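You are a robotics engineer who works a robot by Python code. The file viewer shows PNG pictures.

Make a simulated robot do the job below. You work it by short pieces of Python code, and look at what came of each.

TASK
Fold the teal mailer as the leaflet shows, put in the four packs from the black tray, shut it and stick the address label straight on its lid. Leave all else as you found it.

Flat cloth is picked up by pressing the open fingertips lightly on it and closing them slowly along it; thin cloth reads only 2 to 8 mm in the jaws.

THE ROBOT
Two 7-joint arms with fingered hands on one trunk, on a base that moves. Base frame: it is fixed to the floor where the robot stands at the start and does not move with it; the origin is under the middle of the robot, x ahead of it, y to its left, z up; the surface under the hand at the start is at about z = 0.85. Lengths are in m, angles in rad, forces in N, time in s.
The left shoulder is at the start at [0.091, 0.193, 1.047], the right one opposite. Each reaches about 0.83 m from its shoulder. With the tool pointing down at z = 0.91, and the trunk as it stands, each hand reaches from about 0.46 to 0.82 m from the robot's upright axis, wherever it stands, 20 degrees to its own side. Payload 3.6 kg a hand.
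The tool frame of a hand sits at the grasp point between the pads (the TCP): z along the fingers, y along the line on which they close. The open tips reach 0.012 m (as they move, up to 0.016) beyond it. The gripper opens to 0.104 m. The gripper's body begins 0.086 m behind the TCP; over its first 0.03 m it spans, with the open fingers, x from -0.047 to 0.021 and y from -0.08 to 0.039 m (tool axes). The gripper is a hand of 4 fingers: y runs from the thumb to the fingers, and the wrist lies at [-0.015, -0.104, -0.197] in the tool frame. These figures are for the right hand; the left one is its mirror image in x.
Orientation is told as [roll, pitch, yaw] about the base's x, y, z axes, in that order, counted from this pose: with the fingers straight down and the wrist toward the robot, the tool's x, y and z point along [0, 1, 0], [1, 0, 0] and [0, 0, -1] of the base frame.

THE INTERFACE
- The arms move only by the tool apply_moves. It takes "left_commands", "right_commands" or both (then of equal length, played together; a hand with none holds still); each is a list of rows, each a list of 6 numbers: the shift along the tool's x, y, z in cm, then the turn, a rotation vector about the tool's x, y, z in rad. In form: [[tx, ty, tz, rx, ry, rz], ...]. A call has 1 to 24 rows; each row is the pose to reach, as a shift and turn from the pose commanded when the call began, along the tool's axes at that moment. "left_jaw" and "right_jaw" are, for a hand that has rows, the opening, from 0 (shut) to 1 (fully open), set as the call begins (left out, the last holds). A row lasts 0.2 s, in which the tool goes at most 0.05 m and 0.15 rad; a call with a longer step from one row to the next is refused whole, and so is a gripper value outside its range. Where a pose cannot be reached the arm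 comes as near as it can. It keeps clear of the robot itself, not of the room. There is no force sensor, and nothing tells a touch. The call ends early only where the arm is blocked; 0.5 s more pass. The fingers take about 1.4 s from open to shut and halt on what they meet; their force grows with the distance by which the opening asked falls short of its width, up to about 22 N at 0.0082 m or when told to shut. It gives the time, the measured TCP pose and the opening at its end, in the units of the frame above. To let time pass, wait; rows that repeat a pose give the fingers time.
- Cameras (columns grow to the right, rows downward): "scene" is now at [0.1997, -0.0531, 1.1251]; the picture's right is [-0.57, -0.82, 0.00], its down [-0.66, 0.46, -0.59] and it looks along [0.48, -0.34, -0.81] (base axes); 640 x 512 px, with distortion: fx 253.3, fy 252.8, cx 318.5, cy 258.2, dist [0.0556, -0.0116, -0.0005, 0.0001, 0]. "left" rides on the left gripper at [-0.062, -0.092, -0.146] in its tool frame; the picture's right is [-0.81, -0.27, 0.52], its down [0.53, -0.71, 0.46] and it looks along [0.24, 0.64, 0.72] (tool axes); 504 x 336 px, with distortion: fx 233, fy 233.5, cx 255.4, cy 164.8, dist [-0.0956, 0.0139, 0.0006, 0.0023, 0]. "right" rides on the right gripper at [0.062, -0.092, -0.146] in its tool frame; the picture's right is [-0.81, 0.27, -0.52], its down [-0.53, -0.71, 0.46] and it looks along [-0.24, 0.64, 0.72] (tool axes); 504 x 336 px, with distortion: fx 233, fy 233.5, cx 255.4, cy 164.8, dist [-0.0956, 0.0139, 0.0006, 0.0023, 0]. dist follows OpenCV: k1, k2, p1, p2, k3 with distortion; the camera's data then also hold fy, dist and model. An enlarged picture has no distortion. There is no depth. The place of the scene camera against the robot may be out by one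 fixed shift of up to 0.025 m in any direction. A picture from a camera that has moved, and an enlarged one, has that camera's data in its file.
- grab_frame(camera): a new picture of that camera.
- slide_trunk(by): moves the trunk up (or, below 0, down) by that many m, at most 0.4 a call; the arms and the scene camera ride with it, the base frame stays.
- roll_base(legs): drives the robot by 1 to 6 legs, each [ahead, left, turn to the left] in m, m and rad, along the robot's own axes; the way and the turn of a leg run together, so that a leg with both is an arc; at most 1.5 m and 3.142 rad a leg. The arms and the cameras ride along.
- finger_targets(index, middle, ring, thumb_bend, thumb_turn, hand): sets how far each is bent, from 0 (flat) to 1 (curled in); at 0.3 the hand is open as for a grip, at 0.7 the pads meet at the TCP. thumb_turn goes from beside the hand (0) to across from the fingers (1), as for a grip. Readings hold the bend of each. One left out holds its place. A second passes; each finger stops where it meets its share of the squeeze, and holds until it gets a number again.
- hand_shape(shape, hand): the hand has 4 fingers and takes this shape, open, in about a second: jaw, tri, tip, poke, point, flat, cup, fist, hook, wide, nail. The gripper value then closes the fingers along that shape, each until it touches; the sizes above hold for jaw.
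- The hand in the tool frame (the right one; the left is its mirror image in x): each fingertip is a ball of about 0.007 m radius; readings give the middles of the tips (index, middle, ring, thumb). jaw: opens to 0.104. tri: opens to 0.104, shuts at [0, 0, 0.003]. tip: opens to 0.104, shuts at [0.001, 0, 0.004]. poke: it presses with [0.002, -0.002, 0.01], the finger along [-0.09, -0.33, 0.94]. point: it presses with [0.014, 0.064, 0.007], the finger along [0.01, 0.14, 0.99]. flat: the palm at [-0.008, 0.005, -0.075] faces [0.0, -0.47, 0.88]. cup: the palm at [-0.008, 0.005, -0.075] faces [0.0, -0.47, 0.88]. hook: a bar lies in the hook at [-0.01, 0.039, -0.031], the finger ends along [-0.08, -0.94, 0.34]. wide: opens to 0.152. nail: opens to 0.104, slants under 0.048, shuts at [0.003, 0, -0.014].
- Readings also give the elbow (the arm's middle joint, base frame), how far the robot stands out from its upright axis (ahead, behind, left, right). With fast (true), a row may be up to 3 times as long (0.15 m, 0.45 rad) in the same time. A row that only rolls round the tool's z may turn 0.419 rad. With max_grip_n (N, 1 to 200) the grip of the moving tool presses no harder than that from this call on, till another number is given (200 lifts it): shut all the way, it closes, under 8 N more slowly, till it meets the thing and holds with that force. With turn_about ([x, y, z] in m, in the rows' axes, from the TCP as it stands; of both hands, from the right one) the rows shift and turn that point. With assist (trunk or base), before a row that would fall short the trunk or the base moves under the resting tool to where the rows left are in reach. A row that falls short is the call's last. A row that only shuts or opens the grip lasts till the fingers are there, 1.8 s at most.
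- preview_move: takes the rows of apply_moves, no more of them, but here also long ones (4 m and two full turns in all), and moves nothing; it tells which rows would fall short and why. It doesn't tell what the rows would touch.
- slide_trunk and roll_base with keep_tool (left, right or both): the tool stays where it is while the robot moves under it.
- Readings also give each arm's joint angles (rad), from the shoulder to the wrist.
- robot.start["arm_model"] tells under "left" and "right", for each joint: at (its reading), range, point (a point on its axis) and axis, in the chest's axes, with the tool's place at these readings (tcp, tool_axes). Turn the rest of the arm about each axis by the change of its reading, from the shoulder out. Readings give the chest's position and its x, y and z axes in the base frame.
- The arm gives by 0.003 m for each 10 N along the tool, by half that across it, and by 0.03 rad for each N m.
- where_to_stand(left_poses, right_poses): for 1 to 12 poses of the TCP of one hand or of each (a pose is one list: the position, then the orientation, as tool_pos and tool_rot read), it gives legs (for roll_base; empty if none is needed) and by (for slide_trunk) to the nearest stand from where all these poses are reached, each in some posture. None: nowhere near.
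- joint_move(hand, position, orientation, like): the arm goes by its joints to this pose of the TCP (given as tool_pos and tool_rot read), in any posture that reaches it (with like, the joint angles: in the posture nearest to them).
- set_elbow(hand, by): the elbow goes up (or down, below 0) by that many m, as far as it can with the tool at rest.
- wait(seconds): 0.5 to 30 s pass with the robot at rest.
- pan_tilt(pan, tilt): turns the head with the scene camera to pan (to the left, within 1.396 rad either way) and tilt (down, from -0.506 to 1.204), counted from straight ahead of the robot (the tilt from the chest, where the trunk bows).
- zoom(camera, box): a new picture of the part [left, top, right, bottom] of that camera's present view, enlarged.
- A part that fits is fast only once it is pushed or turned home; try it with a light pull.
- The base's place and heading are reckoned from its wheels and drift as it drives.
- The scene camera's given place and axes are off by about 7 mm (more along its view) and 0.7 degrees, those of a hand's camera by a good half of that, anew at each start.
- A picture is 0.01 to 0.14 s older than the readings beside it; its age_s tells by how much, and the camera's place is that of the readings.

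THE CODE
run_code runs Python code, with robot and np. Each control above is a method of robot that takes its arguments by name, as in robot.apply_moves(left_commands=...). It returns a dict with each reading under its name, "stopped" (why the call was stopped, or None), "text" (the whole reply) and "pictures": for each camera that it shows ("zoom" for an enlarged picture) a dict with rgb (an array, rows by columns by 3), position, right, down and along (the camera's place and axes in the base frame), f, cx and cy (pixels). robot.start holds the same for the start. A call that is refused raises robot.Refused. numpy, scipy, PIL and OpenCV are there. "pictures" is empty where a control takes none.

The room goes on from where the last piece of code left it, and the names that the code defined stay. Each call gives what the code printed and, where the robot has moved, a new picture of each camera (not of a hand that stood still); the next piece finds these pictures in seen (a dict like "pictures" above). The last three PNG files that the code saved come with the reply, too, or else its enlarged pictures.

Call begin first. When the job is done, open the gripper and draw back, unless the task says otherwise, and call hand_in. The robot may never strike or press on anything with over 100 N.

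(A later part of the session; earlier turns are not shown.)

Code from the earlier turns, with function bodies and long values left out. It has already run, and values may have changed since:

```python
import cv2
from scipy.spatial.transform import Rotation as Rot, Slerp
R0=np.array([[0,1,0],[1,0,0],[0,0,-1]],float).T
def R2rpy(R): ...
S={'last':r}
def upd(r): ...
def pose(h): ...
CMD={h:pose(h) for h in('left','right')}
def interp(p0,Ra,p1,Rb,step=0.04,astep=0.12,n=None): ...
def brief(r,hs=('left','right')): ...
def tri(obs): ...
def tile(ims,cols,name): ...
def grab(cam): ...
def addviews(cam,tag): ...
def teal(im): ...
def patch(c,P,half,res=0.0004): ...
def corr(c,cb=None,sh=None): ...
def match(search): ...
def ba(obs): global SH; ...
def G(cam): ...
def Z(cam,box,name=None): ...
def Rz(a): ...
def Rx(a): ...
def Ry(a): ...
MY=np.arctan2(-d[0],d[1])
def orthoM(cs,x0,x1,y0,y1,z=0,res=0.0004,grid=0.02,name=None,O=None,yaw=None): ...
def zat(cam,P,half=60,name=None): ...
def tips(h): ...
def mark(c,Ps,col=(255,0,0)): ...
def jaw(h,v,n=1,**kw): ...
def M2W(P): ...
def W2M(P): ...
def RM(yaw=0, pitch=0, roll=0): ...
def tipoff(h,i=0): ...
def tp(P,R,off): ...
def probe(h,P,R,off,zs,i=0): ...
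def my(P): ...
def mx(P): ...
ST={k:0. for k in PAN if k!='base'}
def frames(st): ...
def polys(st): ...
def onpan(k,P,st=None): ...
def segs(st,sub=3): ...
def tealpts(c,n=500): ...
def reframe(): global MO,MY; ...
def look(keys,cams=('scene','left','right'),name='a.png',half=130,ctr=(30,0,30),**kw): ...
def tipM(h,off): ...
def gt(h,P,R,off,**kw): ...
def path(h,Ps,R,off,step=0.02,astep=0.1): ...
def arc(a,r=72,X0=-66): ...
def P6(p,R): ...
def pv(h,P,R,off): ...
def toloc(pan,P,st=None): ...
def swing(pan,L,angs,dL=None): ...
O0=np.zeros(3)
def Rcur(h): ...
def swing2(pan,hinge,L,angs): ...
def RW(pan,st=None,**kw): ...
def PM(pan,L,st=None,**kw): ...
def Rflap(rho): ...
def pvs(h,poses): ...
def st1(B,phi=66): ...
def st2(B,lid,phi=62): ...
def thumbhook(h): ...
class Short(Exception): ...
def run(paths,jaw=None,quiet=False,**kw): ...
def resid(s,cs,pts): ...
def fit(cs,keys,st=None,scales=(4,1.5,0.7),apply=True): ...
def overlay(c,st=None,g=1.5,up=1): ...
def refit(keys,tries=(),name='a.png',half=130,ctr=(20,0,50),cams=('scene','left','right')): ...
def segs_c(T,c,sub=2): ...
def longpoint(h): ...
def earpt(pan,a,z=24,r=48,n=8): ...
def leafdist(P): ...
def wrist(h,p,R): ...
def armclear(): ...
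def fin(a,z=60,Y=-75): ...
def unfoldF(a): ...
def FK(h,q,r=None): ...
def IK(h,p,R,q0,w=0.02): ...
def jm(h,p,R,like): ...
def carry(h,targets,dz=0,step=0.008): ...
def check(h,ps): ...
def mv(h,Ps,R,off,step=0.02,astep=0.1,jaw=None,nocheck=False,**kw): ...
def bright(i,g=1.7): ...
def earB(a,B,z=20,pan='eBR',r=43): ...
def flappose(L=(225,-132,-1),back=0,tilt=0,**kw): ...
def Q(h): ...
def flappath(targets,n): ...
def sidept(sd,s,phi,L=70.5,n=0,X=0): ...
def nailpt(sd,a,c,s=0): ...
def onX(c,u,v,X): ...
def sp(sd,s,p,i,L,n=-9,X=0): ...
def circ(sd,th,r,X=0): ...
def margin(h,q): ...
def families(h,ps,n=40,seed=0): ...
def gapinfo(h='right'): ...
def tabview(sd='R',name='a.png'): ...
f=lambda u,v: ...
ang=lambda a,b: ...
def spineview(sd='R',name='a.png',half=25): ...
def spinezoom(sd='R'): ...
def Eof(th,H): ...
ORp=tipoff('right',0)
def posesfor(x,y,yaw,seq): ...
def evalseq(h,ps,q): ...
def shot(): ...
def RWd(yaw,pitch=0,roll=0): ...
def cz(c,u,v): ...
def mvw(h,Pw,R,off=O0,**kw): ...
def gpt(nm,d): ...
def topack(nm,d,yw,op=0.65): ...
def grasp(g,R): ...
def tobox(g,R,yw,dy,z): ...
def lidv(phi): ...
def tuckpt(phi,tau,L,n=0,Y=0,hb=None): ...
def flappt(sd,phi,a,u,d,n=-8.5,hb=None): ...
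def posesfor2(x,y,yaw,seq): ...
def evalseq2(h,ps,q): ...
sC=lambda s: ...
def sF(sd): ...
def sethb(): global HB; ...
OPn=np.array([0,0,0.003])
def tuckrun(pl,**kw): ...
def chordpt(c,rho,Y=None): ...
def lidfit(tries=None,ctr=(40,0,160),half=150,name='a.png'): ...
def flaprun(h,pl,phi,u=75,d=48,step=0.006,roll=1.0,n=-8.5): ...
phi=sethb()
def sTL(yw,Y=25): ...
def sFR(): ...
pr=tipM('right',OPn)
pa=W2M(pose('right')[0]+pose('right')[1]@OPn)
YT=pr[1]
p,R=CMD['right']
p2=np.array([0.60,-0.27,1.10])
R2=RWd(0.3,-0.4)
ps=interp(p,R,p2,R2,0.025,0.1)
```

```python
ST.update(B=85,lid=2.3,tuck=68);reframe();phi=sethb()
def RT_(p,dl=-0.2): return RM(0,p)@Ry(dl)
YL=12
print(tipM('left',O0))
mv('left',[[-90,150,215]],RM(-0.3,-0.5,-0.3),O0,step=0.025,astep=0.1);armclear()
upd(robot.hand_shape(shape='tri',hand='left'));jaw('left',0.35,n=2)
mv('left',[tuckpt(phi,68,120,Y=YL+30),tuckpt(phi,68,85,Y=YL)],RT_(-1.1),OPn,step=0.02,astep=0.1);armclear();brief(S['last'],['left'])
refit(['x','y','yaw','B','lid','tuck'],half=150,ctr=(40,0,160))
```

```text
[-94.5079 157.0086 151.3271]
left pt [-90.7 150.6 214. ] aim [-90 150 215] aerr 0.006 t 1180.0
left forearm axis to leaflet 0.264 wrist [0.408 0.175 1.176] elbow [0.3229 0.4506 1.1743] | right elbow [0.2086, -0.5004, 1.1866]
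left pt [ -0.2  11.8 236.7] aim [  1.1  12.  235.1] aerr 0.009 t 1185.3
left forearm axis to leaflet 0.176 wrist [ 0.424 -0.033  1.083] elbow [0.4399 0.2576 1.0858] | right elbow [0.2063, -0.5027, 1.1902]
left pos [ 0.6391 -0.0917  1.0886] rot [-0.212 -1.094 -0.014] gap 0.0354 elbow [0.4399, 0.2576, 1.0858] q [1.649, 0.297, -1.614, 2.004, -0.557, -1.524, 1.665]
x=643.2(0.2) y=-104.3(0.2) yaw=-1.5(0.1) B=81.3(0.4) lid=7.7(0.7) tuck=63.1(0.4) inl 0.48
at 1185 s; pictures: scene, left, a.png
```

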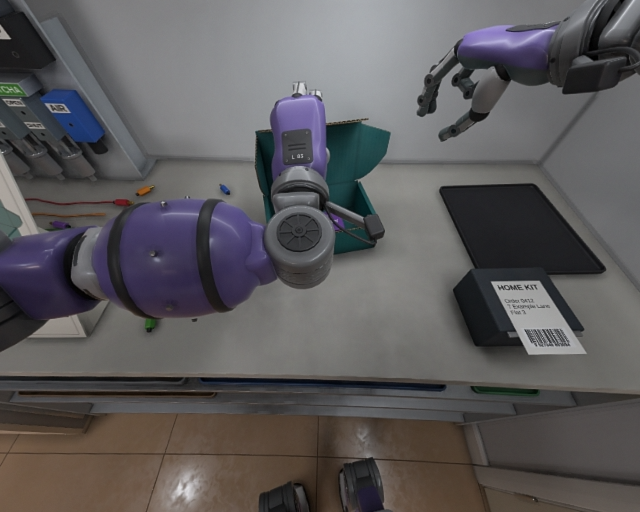

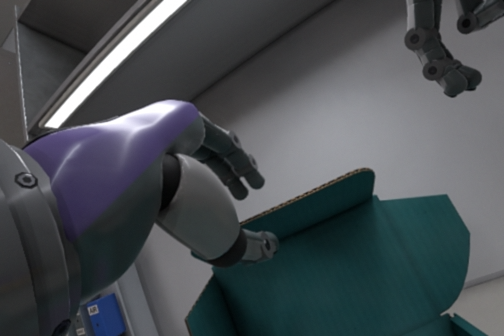

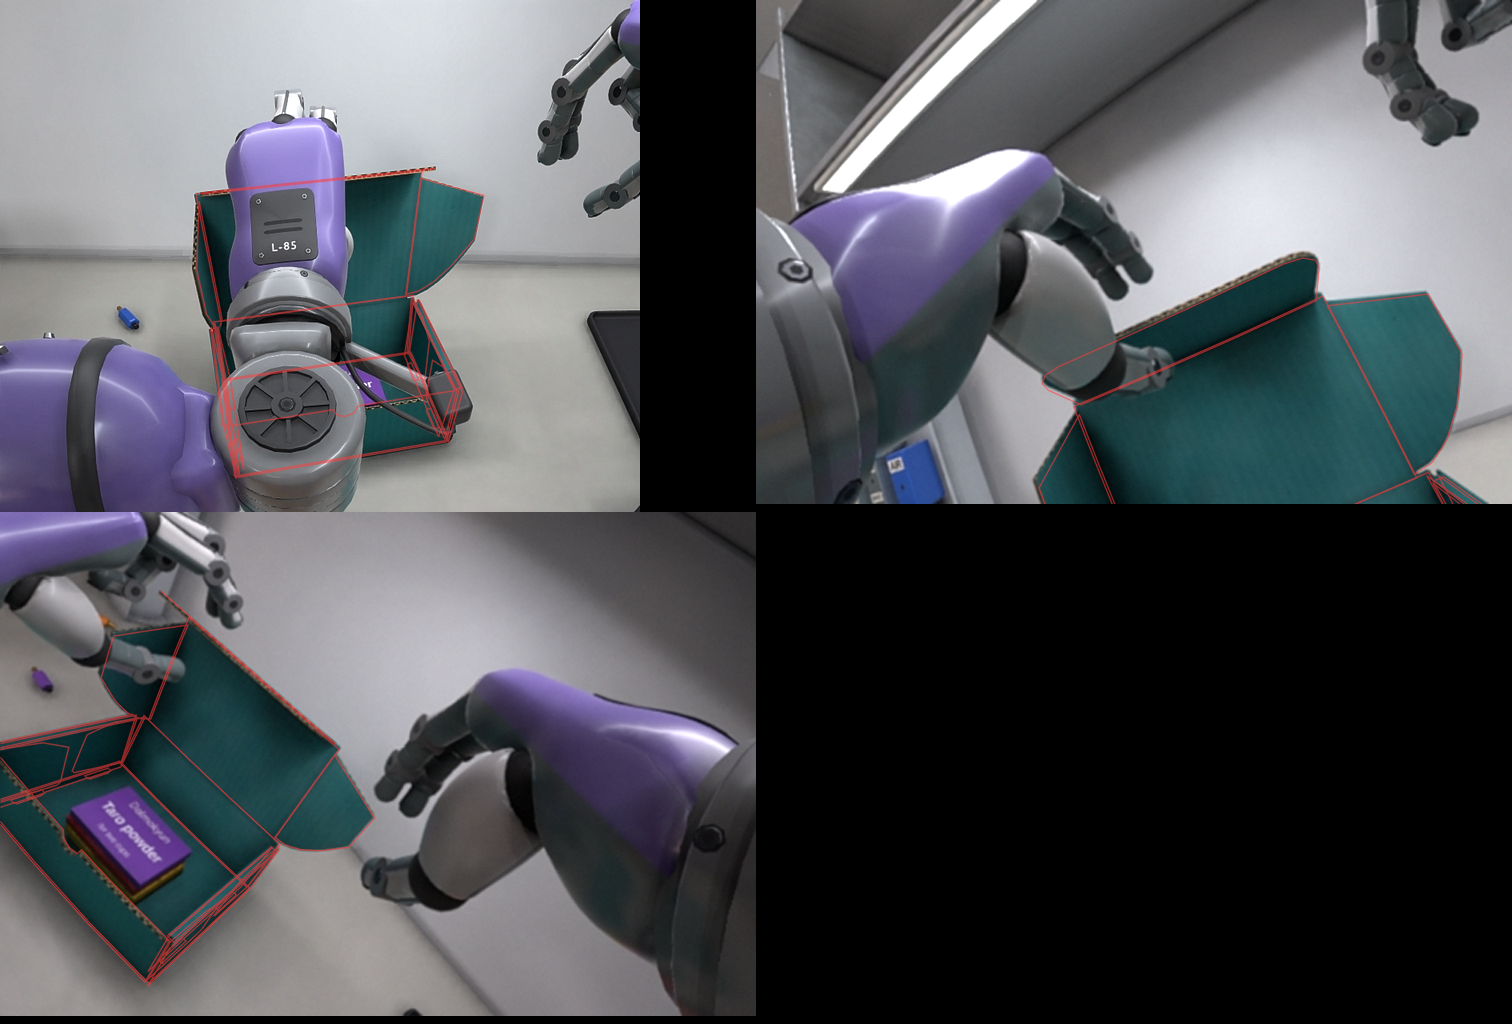

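```python
ST.update(x=642.2,yaw=-1.3,B=84.5,lid=3,tuck=66);reframe();phi=sethb()
mv('left',[tuckpt(phi,66,47,Y=YL)],RT_(-1.1),OPn,step=0.008)
jaw('left',0.1,n=2);r=jaw('left',0.0,n=3,max_grip_n=22);print(r['left_finger_gap'])
mv('left',[tuckpt(-4,78,47,Y=YL)-[0,0,1.5],tuckpt(-6,90,47,Y=YL)-[0,0,3]],[RT_(-1.15),RT_(-1.22)],OPn,step=0.004);armclear()
ST.update(lid=0,tuck=90)
upd(robot.hand_shape(shape='point',hand='right'))
refit(['x','y','yaw','B','lid','tuck'],[{'lid':[-4,0,4],'tuck':[-6,-3,0,3,6]}],half=150,ctr=(40,0,160))
s=sFR()
for k in range(len(s)): print(evalseq2('right',posesfor2(ST['x'],ST['y'],ST['yaw'],s[:k+1]),Q('right')))
```

```text
left pt [ 36.   11.8 220.9] aim [ 36.5  12.  220.5] aerr 0.009 t 1186.8
0.0053
left pt [ 38.1  10.3 204.8] aim [ 39.6  12.  200.9] aerr 0.011 t 1191.5
left forearm axis to leaflet 0.181 wrist [ 0.465 -0.034  1.022] elbow [0.4316 0.2492 1.0764] | right elbow [0.2063, -0.5027, 1.1902]
x=643.7(0.2) y=-103.2(0.2) yaw=-0.6(0.1) B=83.6(0.4) lid=3.2(0.7) tuck=88.7(0.3) inl 0.43
m 0.88 e 0.001 prn 0.253 wd 0.46-0.46 z 1.16
m 0.78 e 0.001 prn 0.168 wd 0.46-0.50 z 1.08
m 0.78 e 0.001 prn 0.162 wd 0.46-0.50 z 1.08
m 0.78 e 0.001 prn 0.162 wd 0.45-0.50 z 1.08
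m 0.76 e 0.001 prn 0.162 wd 0.45-0.50 z 1.08
m 0.74 e 0.001 prn 0.162 wd 0.45-0.50 z 1.08
m 0.64 e 0.001 prn 0.157 wd 0.41-0.50 z 1.07
m 0.62 e 0.001 prn 0.142 wd 0.41-0.50 z 1.05
at 1193 s; pictures: scene, right, left, a.png
```

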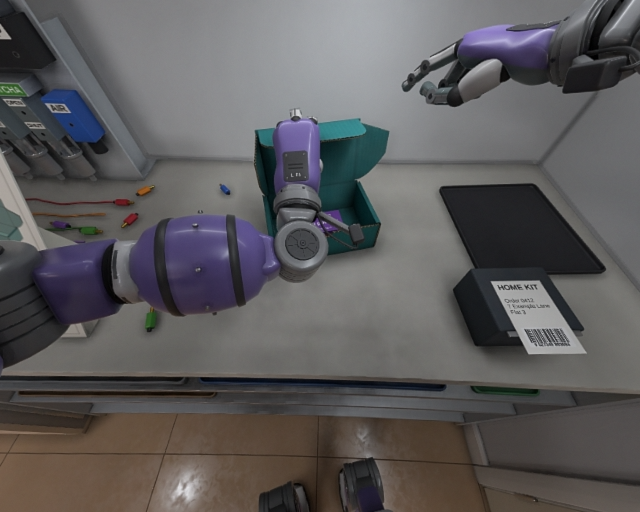

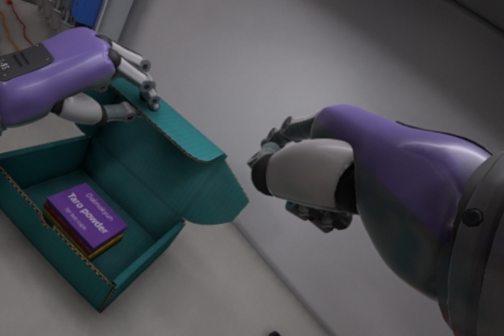

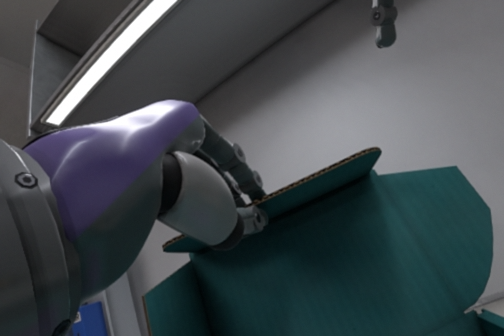

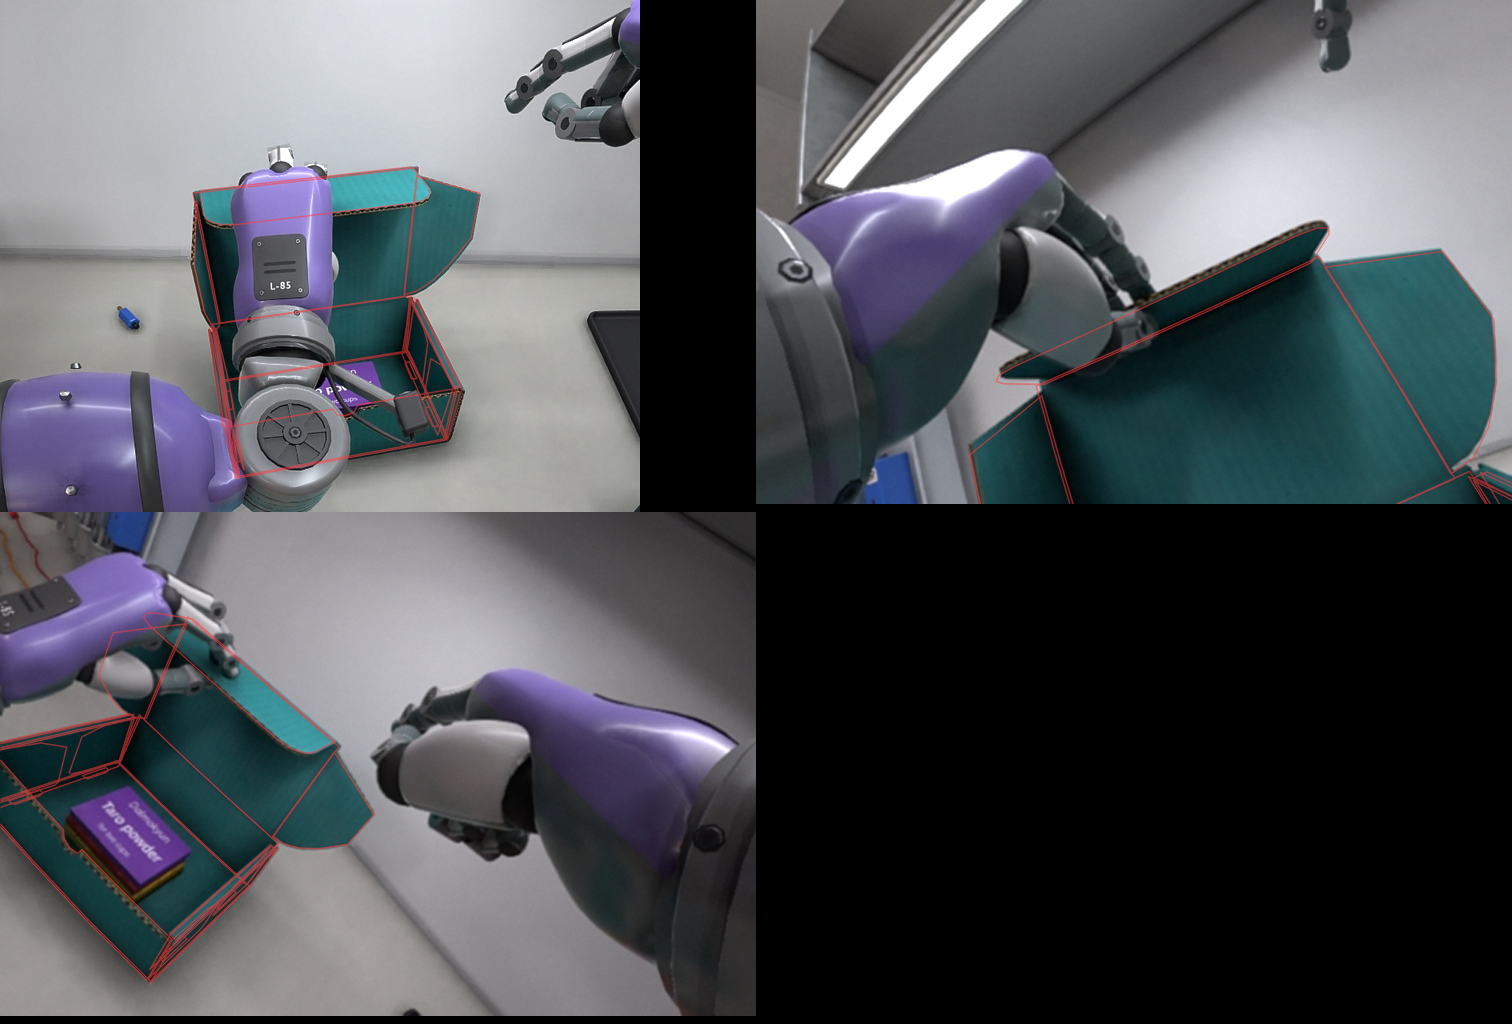

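```python
ST.update(B=84,lid=2.5);reframe();phi=sethb()
mv('right',[[10,-205,200],[105,-200,150]],[RM(0.2,0,0.5),RM(-0.1,0,1.0)],ORp,step=0.025,astep=0.1);brief(S['last'],['right'])
flaprun('right',[(-14,-0.1)],phi,step=0.015);print(W2M(tips('right')).round(1))
flaprun('right',[(0,-0.1),(15,-0.1),(30,-0.05),(45,-0.03),(60,0)],phi);print(W2M(tips('right')).round(1))
ST.update(dR=57)
refit(['x','y','yaw','B','lid','tuck','dR'],[{'dR':[-20,-10,0,10],'lid':[-3,0,3]},{'yaw':[-4,-2,0],'y':[0,2,4,6]}],half=150,ctr=(40,-30,140))
```

```text
right pt [ 104.4 -199.6  149. ] aim [ 105 -200  150] aerr 0.008 t 1196.2
right pos [ 0.6829 -0.3038  0.9877] rot [ 1.     0.006 -0.105] gap 0.0959 elbow [0.2731, -0.4641, 1.1073] q [1.203, 1.122, -0.789, 1.337, 2.19, -0.737, 0.103]
right pt [  97.7 -139.7  147.2] aim [  98.  -141.   144.8] aerr 0.007 t 1197.5
[[  97.6 -138.6  147.6]
 [  21.7 -192.8  157.2]
 [  18.4 -205.2  148.8]
 [  62.7 -156.8  163.5]]
right pt [  41.8 -127.3  149.5] aim [  40.9 -127.9  148.2] aerr 0.004 t 1200.8
[[  42.6 -126.5  149.8]
 [ -28.8 -187.3  159.8]
 [ -31.  -200.   151.4]
 [   8.6 -147.6  165.9]]
x=641.3(0.2) y=-102.4(0.2) yaw=-2.7(0.1) B=86.9(0.5) lid=-2.6(0.8) tuck=91.9(0.3) dR=61.1(0.3) inl 0.40
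at 1201 s; pictures: scene, right, a.png
```

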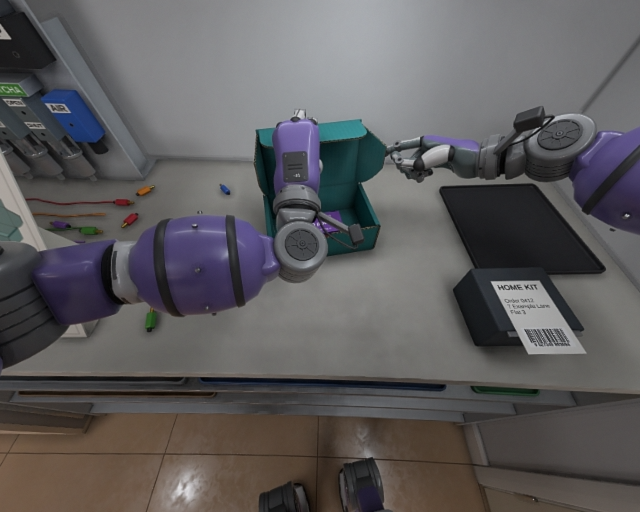

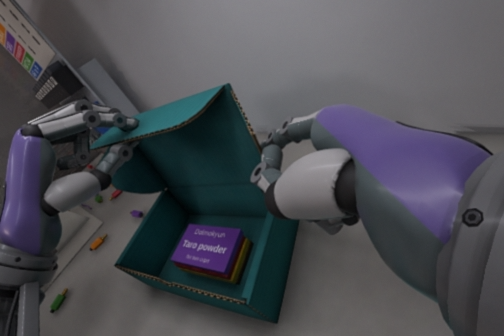

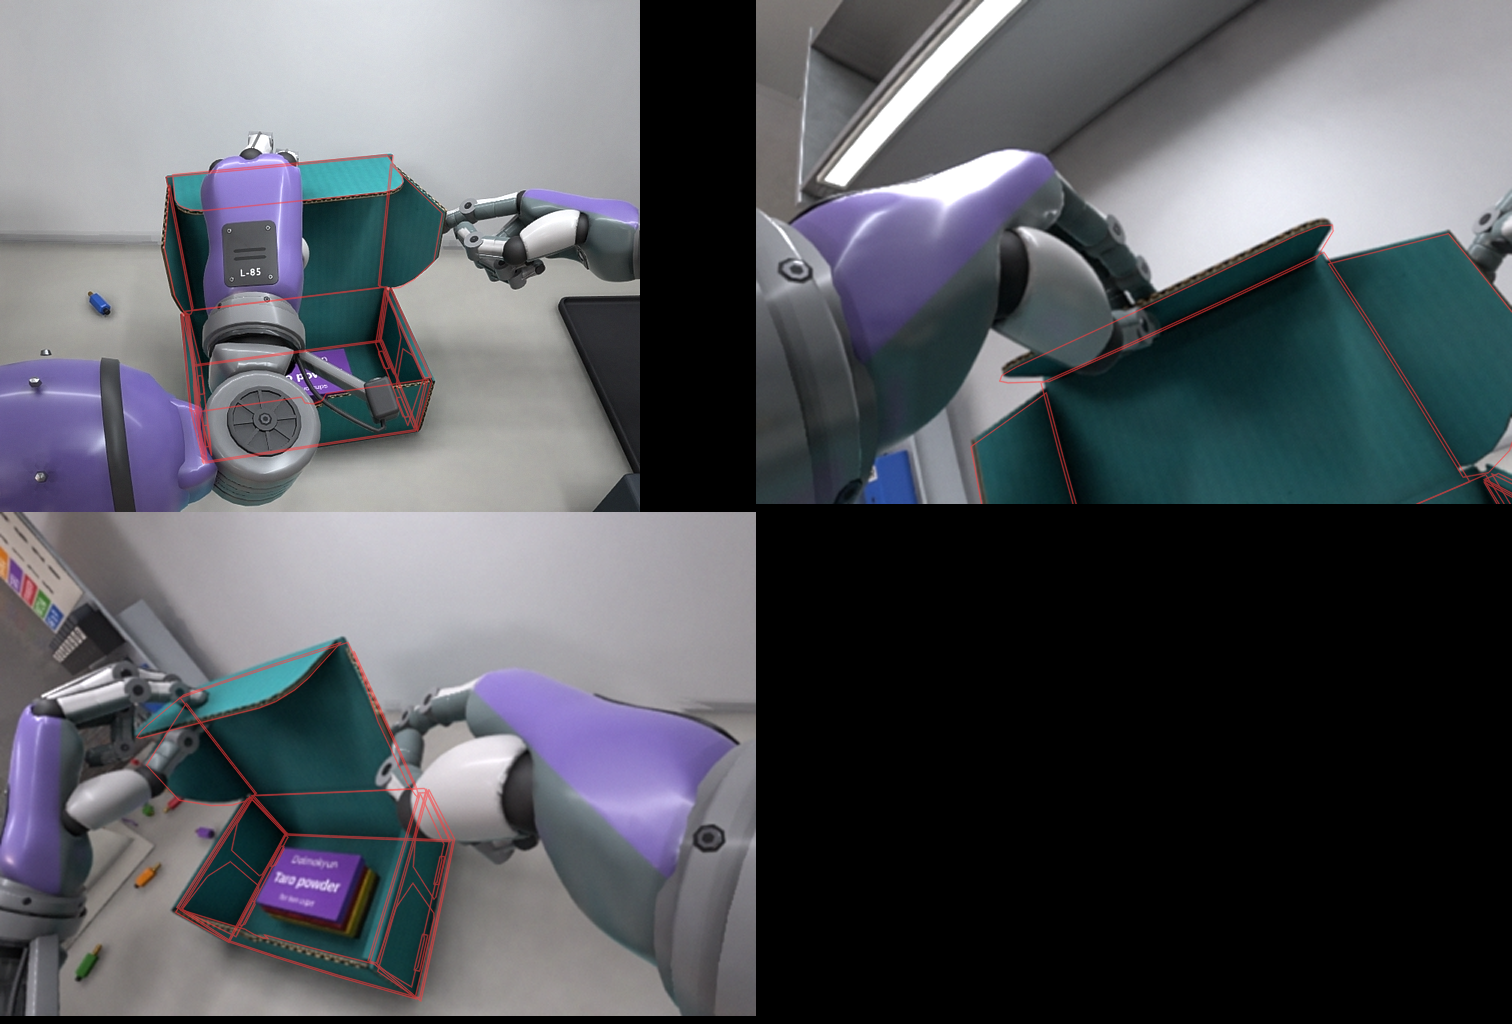

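```python
ST.update(B=85,lid=-0.7);reframe();phi=sethb()
flaprun('right',[(66,0.0),(78,0.05),(90,0.1)],phi,u=78,d=46);print(W2M(tips('right')).round(1))
ST.update(dR=89)
refit(['x','y','yaw','B','lid','tuck','dR'],[{'dR':[-8,-4,0,4],'lid':[-3,0,3]},{'yaw':[-2,0],'y':[0,2,4]}],half=150,ctr=(40,-30,140))
pl=tipM('left',OPn);pa=W2M(pose('left')[0]+pose('left')[1]@OPn);print(pl,pa)
c=zat('scene',M2W([60,-100,78]),18);c2=zat('right',M2W([60,100,78]),25);tile([bright(c,2.2),cv2.resize(bright(c2,2.5),None,fx=1.3,fy=1.3)],2,'b.png')
```

```text
right pt [  33.9 -106.2  152.2] aim [  34.3 -105.   153.4] aerr 0.004 t 1202.4
[[  32.  -106.1  150.7]
 [ -30.5 -172.8  162.4]
 [ -31.4 -185.7  154. ]
 [   2.8 -129.6  168.6]]
x=641.2(0.2) y=-101.4(0.2) yaw=-2.7(0.1) B=84.2(0.4) lid=1.5(0.7) tuck=90.5(0.3) dR=92.3(0.2) inl 0.39
[ 40.3739  11.1004 200.8751] [ 38.5279  10.9945 203.8954]
at 1202 s; pictures: scene, right, a.png, b.png
```

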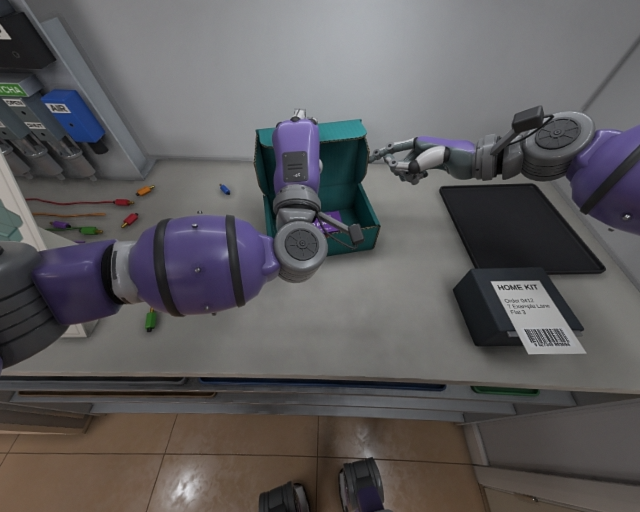

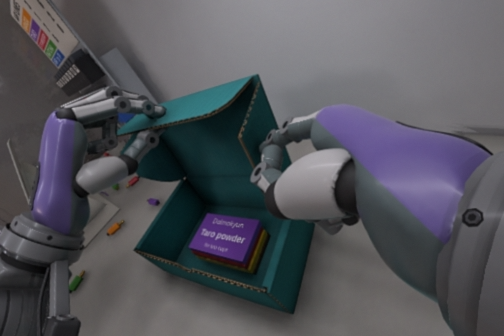

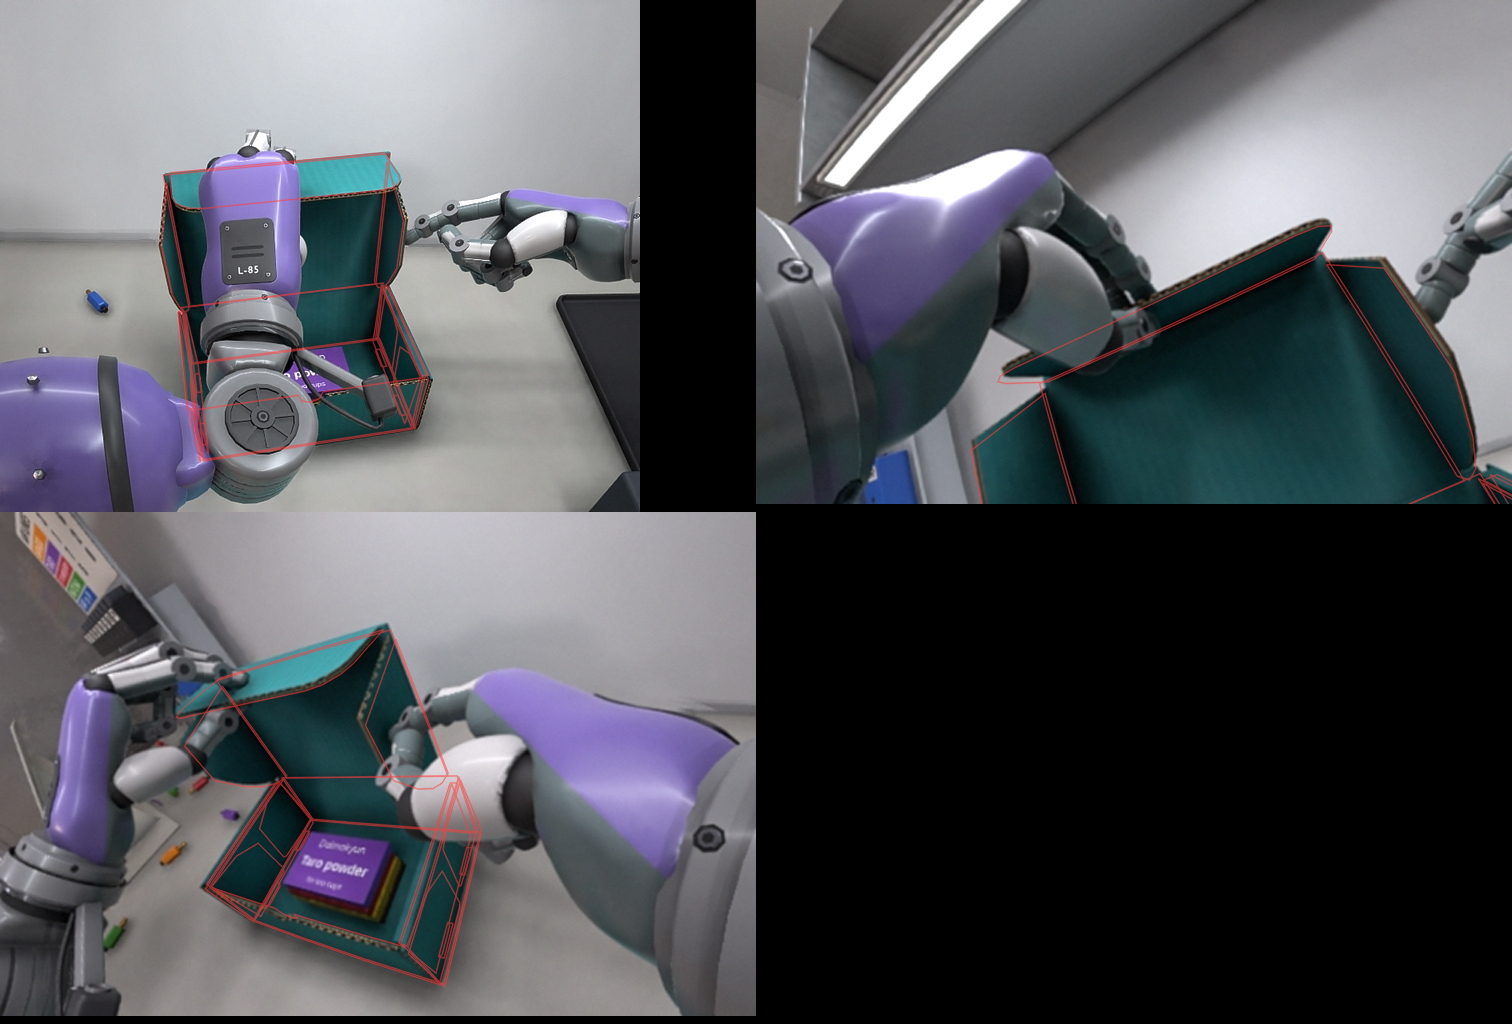

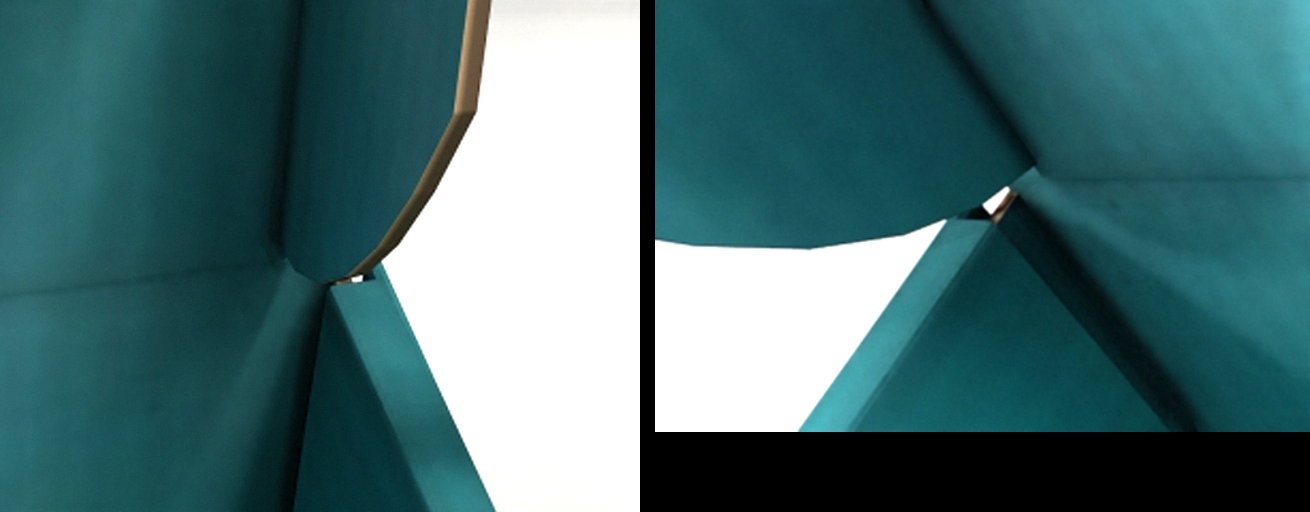

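```python
reframe();ST.update(B=84.5,lid=1.2);phi=sethb()
def hbB(B):
    t=np.radians(B);return np.array([66+72.5*np.cos(t),0,-1+72.5*np.sin(t)])
pl=tipM('left',OPn);YL=pl[1];yawL=np.radians(-0.6-ST['yaw'])
key=np.array([[-4.3,89,84.5,-1.22],[2,87,85.5,-1.25],[10,86,87.5,-1.3],[17,85,89,-1.33],[23,84,90,-1.36]])
PLs=[];PRs=[]
Rr=CMD['right'][1]
for f in np.linspace(-3,23,16):
    t,B,pt=[np.interp(f,key[:,0],key[:,i]) for i in (1,2,3)]
    Rl=Rz(MY+yawL*0.5)@Ry(pt)@R0@Ry(-0.2)
    PLs.append((M2W(tuckpt(f,t,46,Y=YL,hb=hbB(B))-[0,0,2.5])-Rl@OPn,Rl))
    PRs.append((M2W(flappt('R',f,89.5,78,46,hb=hbB(B)))-Rr@ORp,Rr))
print(W2M(PLs[0][0]),W2M(CMD['left'][0]),W2M(PRs[0][0]),W2M(CMD['right'][0]))
check('left',PLs);check('right',PRs)
run({'left':PLs[:11],'right':PRs[:11]})
ST.update(B=88,lid=16,tuck=85)
refit(['x','y','yaw','B','lid','tuck','dR','dL'],[{'lid':[-6,-3,0,3],'tuck':[-4,0,4]},{'x':[-3,0,3],'y':[-3,0,3]}],half=150,ctr=(20,-10,130))
c=zat('scene',M2W([55,-100,76]),18);c2=zat('right',M2W([55,100,76]),25);c3=zat('scene',M2W([55,100,76]),18);tile([bright(c,2.2),cv2.resize(bright(c2,2.5),None,fx=1.3,fy=1.3),bright(c3,2.2)],2,'b.png')
```

```text
[ 30.7727  10.7104 201.5472] [ 37.7272  10.6942 201.8855] [ -30.7265 -118.1433  139.2807] [ -27.2252 -118.6774  141.2005]
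left at [-14.2  11.1 190.3]
right at [ -57.7 -118.3  124.3]
x=639.6(0.2) y=-100.4(0.1) yaw=-2.9(0.1) B=89.0(0.3) lid=15.0(0.4) tuck=86.2(0.3) dR=93.5(0.2) dL=85.7(0.4) inl 0.43
at 1205 s; pictures: scene, right, left, a.png, b.png
```

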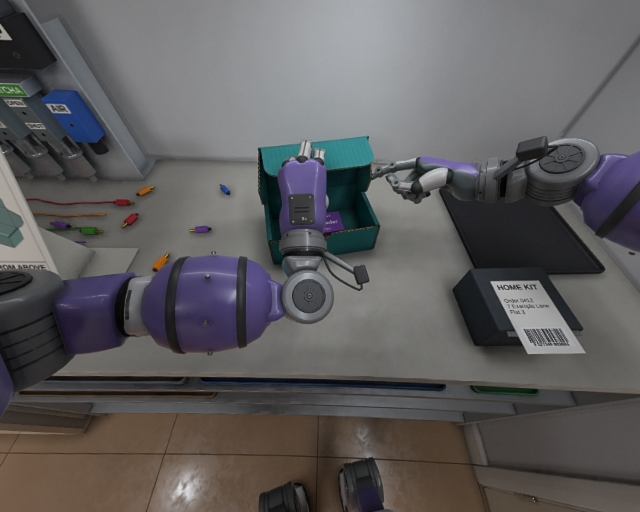

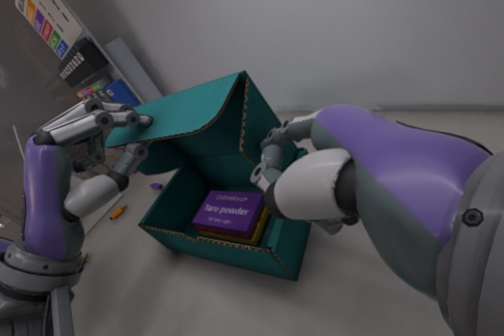

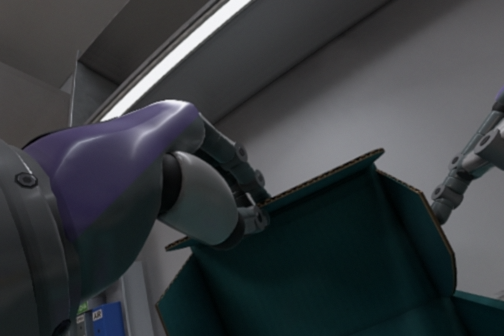

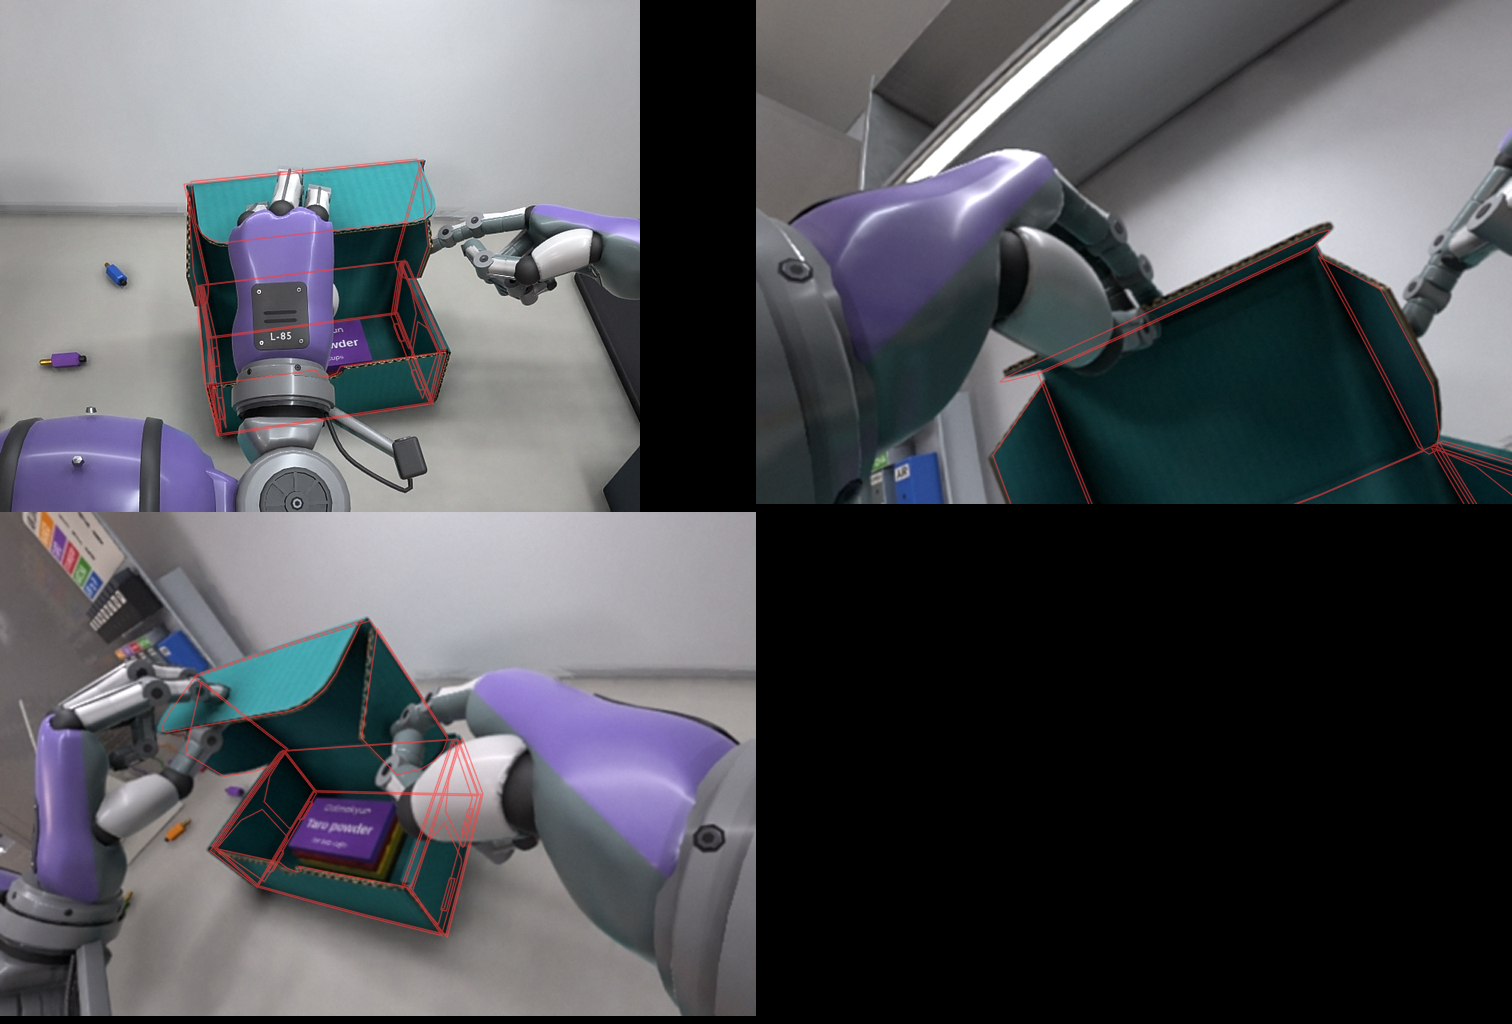

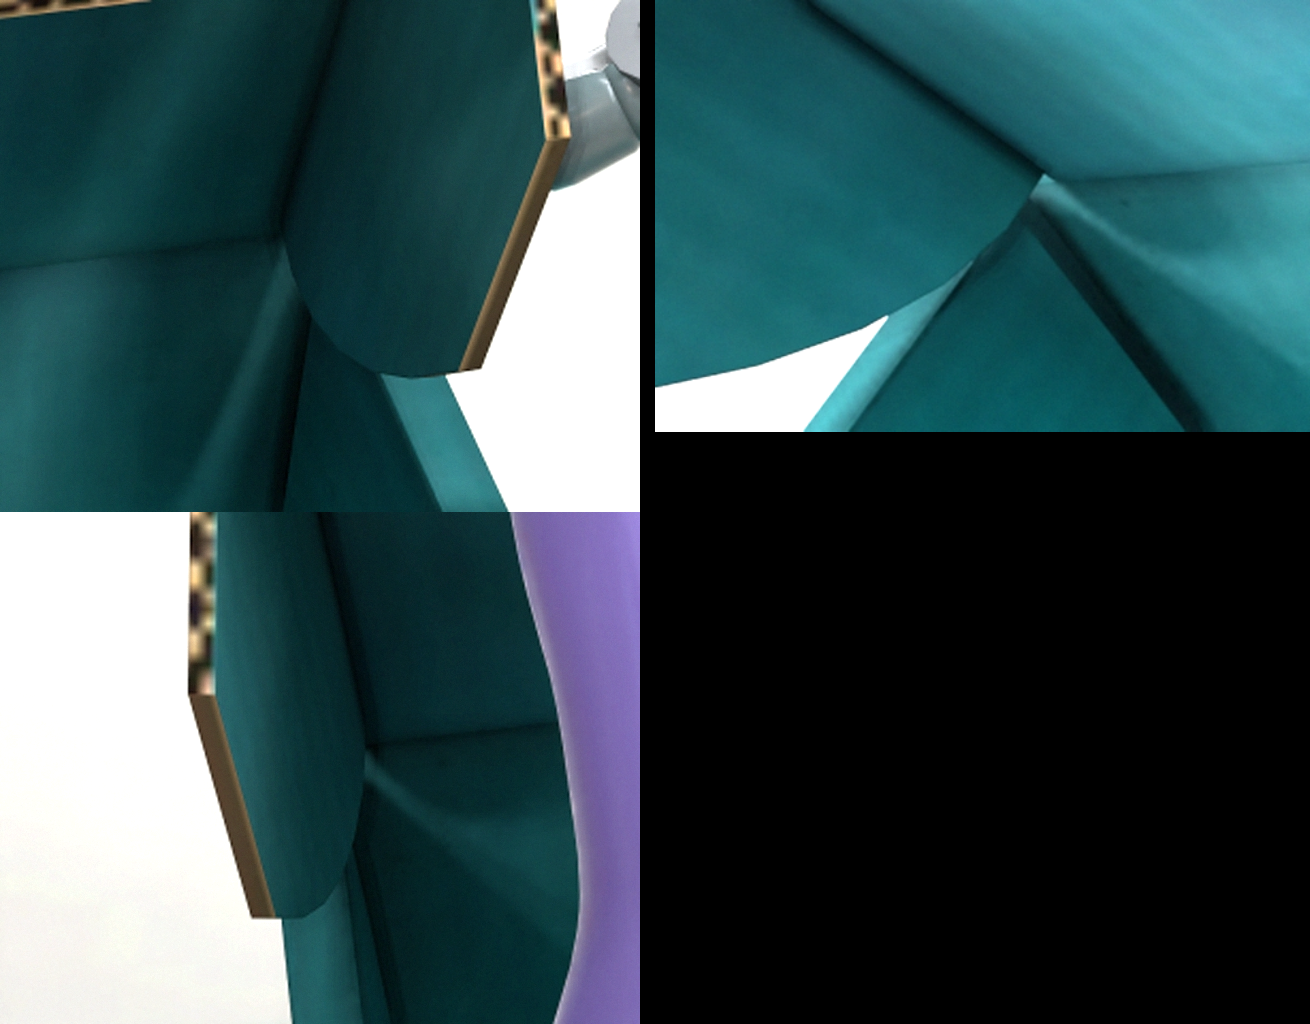

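```python
reframe();pl=tipM('left',OPn);YL=pl[1];yawL=R2rpy(CMD['left'][1]@Ry(0.2))[2]-MY;print(yawL)
key=np.array([[14,85,88.5,-1.32],[23,83,90,-1.36],[33,82,90,-1.4]])
PLs=[];PRs=[];Rr=CMD['right'][1]
for f in np.linspace(16,33,11):
    t,B,pt=[np.interp(f,key[:,0],key[:,i]) for i in (1,2,3)]
    Rl=Rz(MY+yawL)@Ry(pt)@R0@Ry(-0.2)
    PLs.append((M2W(tuckpt(f,t,46,Y=YL,hb=hbB(B))-[0,0,2.5])-Rl@OPn,Rl))
    PRs.append((M2W(flappt('R',f,88,78,46,hb=hbB(B)))-Rr@ORp,Rr))
print(W2M(PLs[0][0]),W2M(CMD['left'][0]),W2M(PRs[0][0]),W2M(CMD['right'][0]))
check('left',PLs);check('right',PRs)
jaw('left',0.0,n=1,max_grip_n=10)
run({'left':PLs,'right':PRs});brief(S['last'])
ST.update(B=90,lid=32,tuck=83)
refit(['x','y','yaw','B','lid','tuck','dR','dL'],[{'lid':[-9,-6,-3,0,3],'tuck':[-4,0,4,8]},{'x':[-3,0,3],'y':[-3,0,3]}],half=150,ctr=(0,-10,110))
c=zat('scene',M2W([25,-100,80]),30);c3=zat('scene',M2W([25,100,80]),30);tile([bright(c3,2.2),bright(c,2.2)],2,'b.png')
```

```text
0.021543121718513317
[-16.0316   9.6883 184.7848] [-10.4452   9.6885 186.4447] [ -59.5217 -119.5541  121.6669] [ -55.4333 -119.3191  123.469 ]
left at [-47.   10.1 164.3]
right at [ -77.  -118.6  101.1]
left pos [ 0.5932 -0.0879  1.0148] rot [-0.212 -1.414 -0.019] gap 0.0063 elbow [0.4094, 0.2489, 1.0295] q [1.456, 0.262, -1.874, 1.813, -1.145, -1.637, 1.859]
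right pos [ 0.5568 -0.215   0.9516] rot [ 1.    -0.003  0.052] gap 0.0957 elbow [0.2075, -0.4935, 1.1318] q [0.833, 1.368, -0.757, 1.881, 2.37, -0.429, -0.051]
x=625.3(0.2) y=-98.8(0.1) yaw=-1.2(0.1) B=91.8(0.2) lid=18.7(0.3) tuck=100.5(0.2) dR=92.6(0.2) dL=85.5(0.3) inl 0.45
at 1209 s; pictures: scene, right, left, a.png, b.png
```

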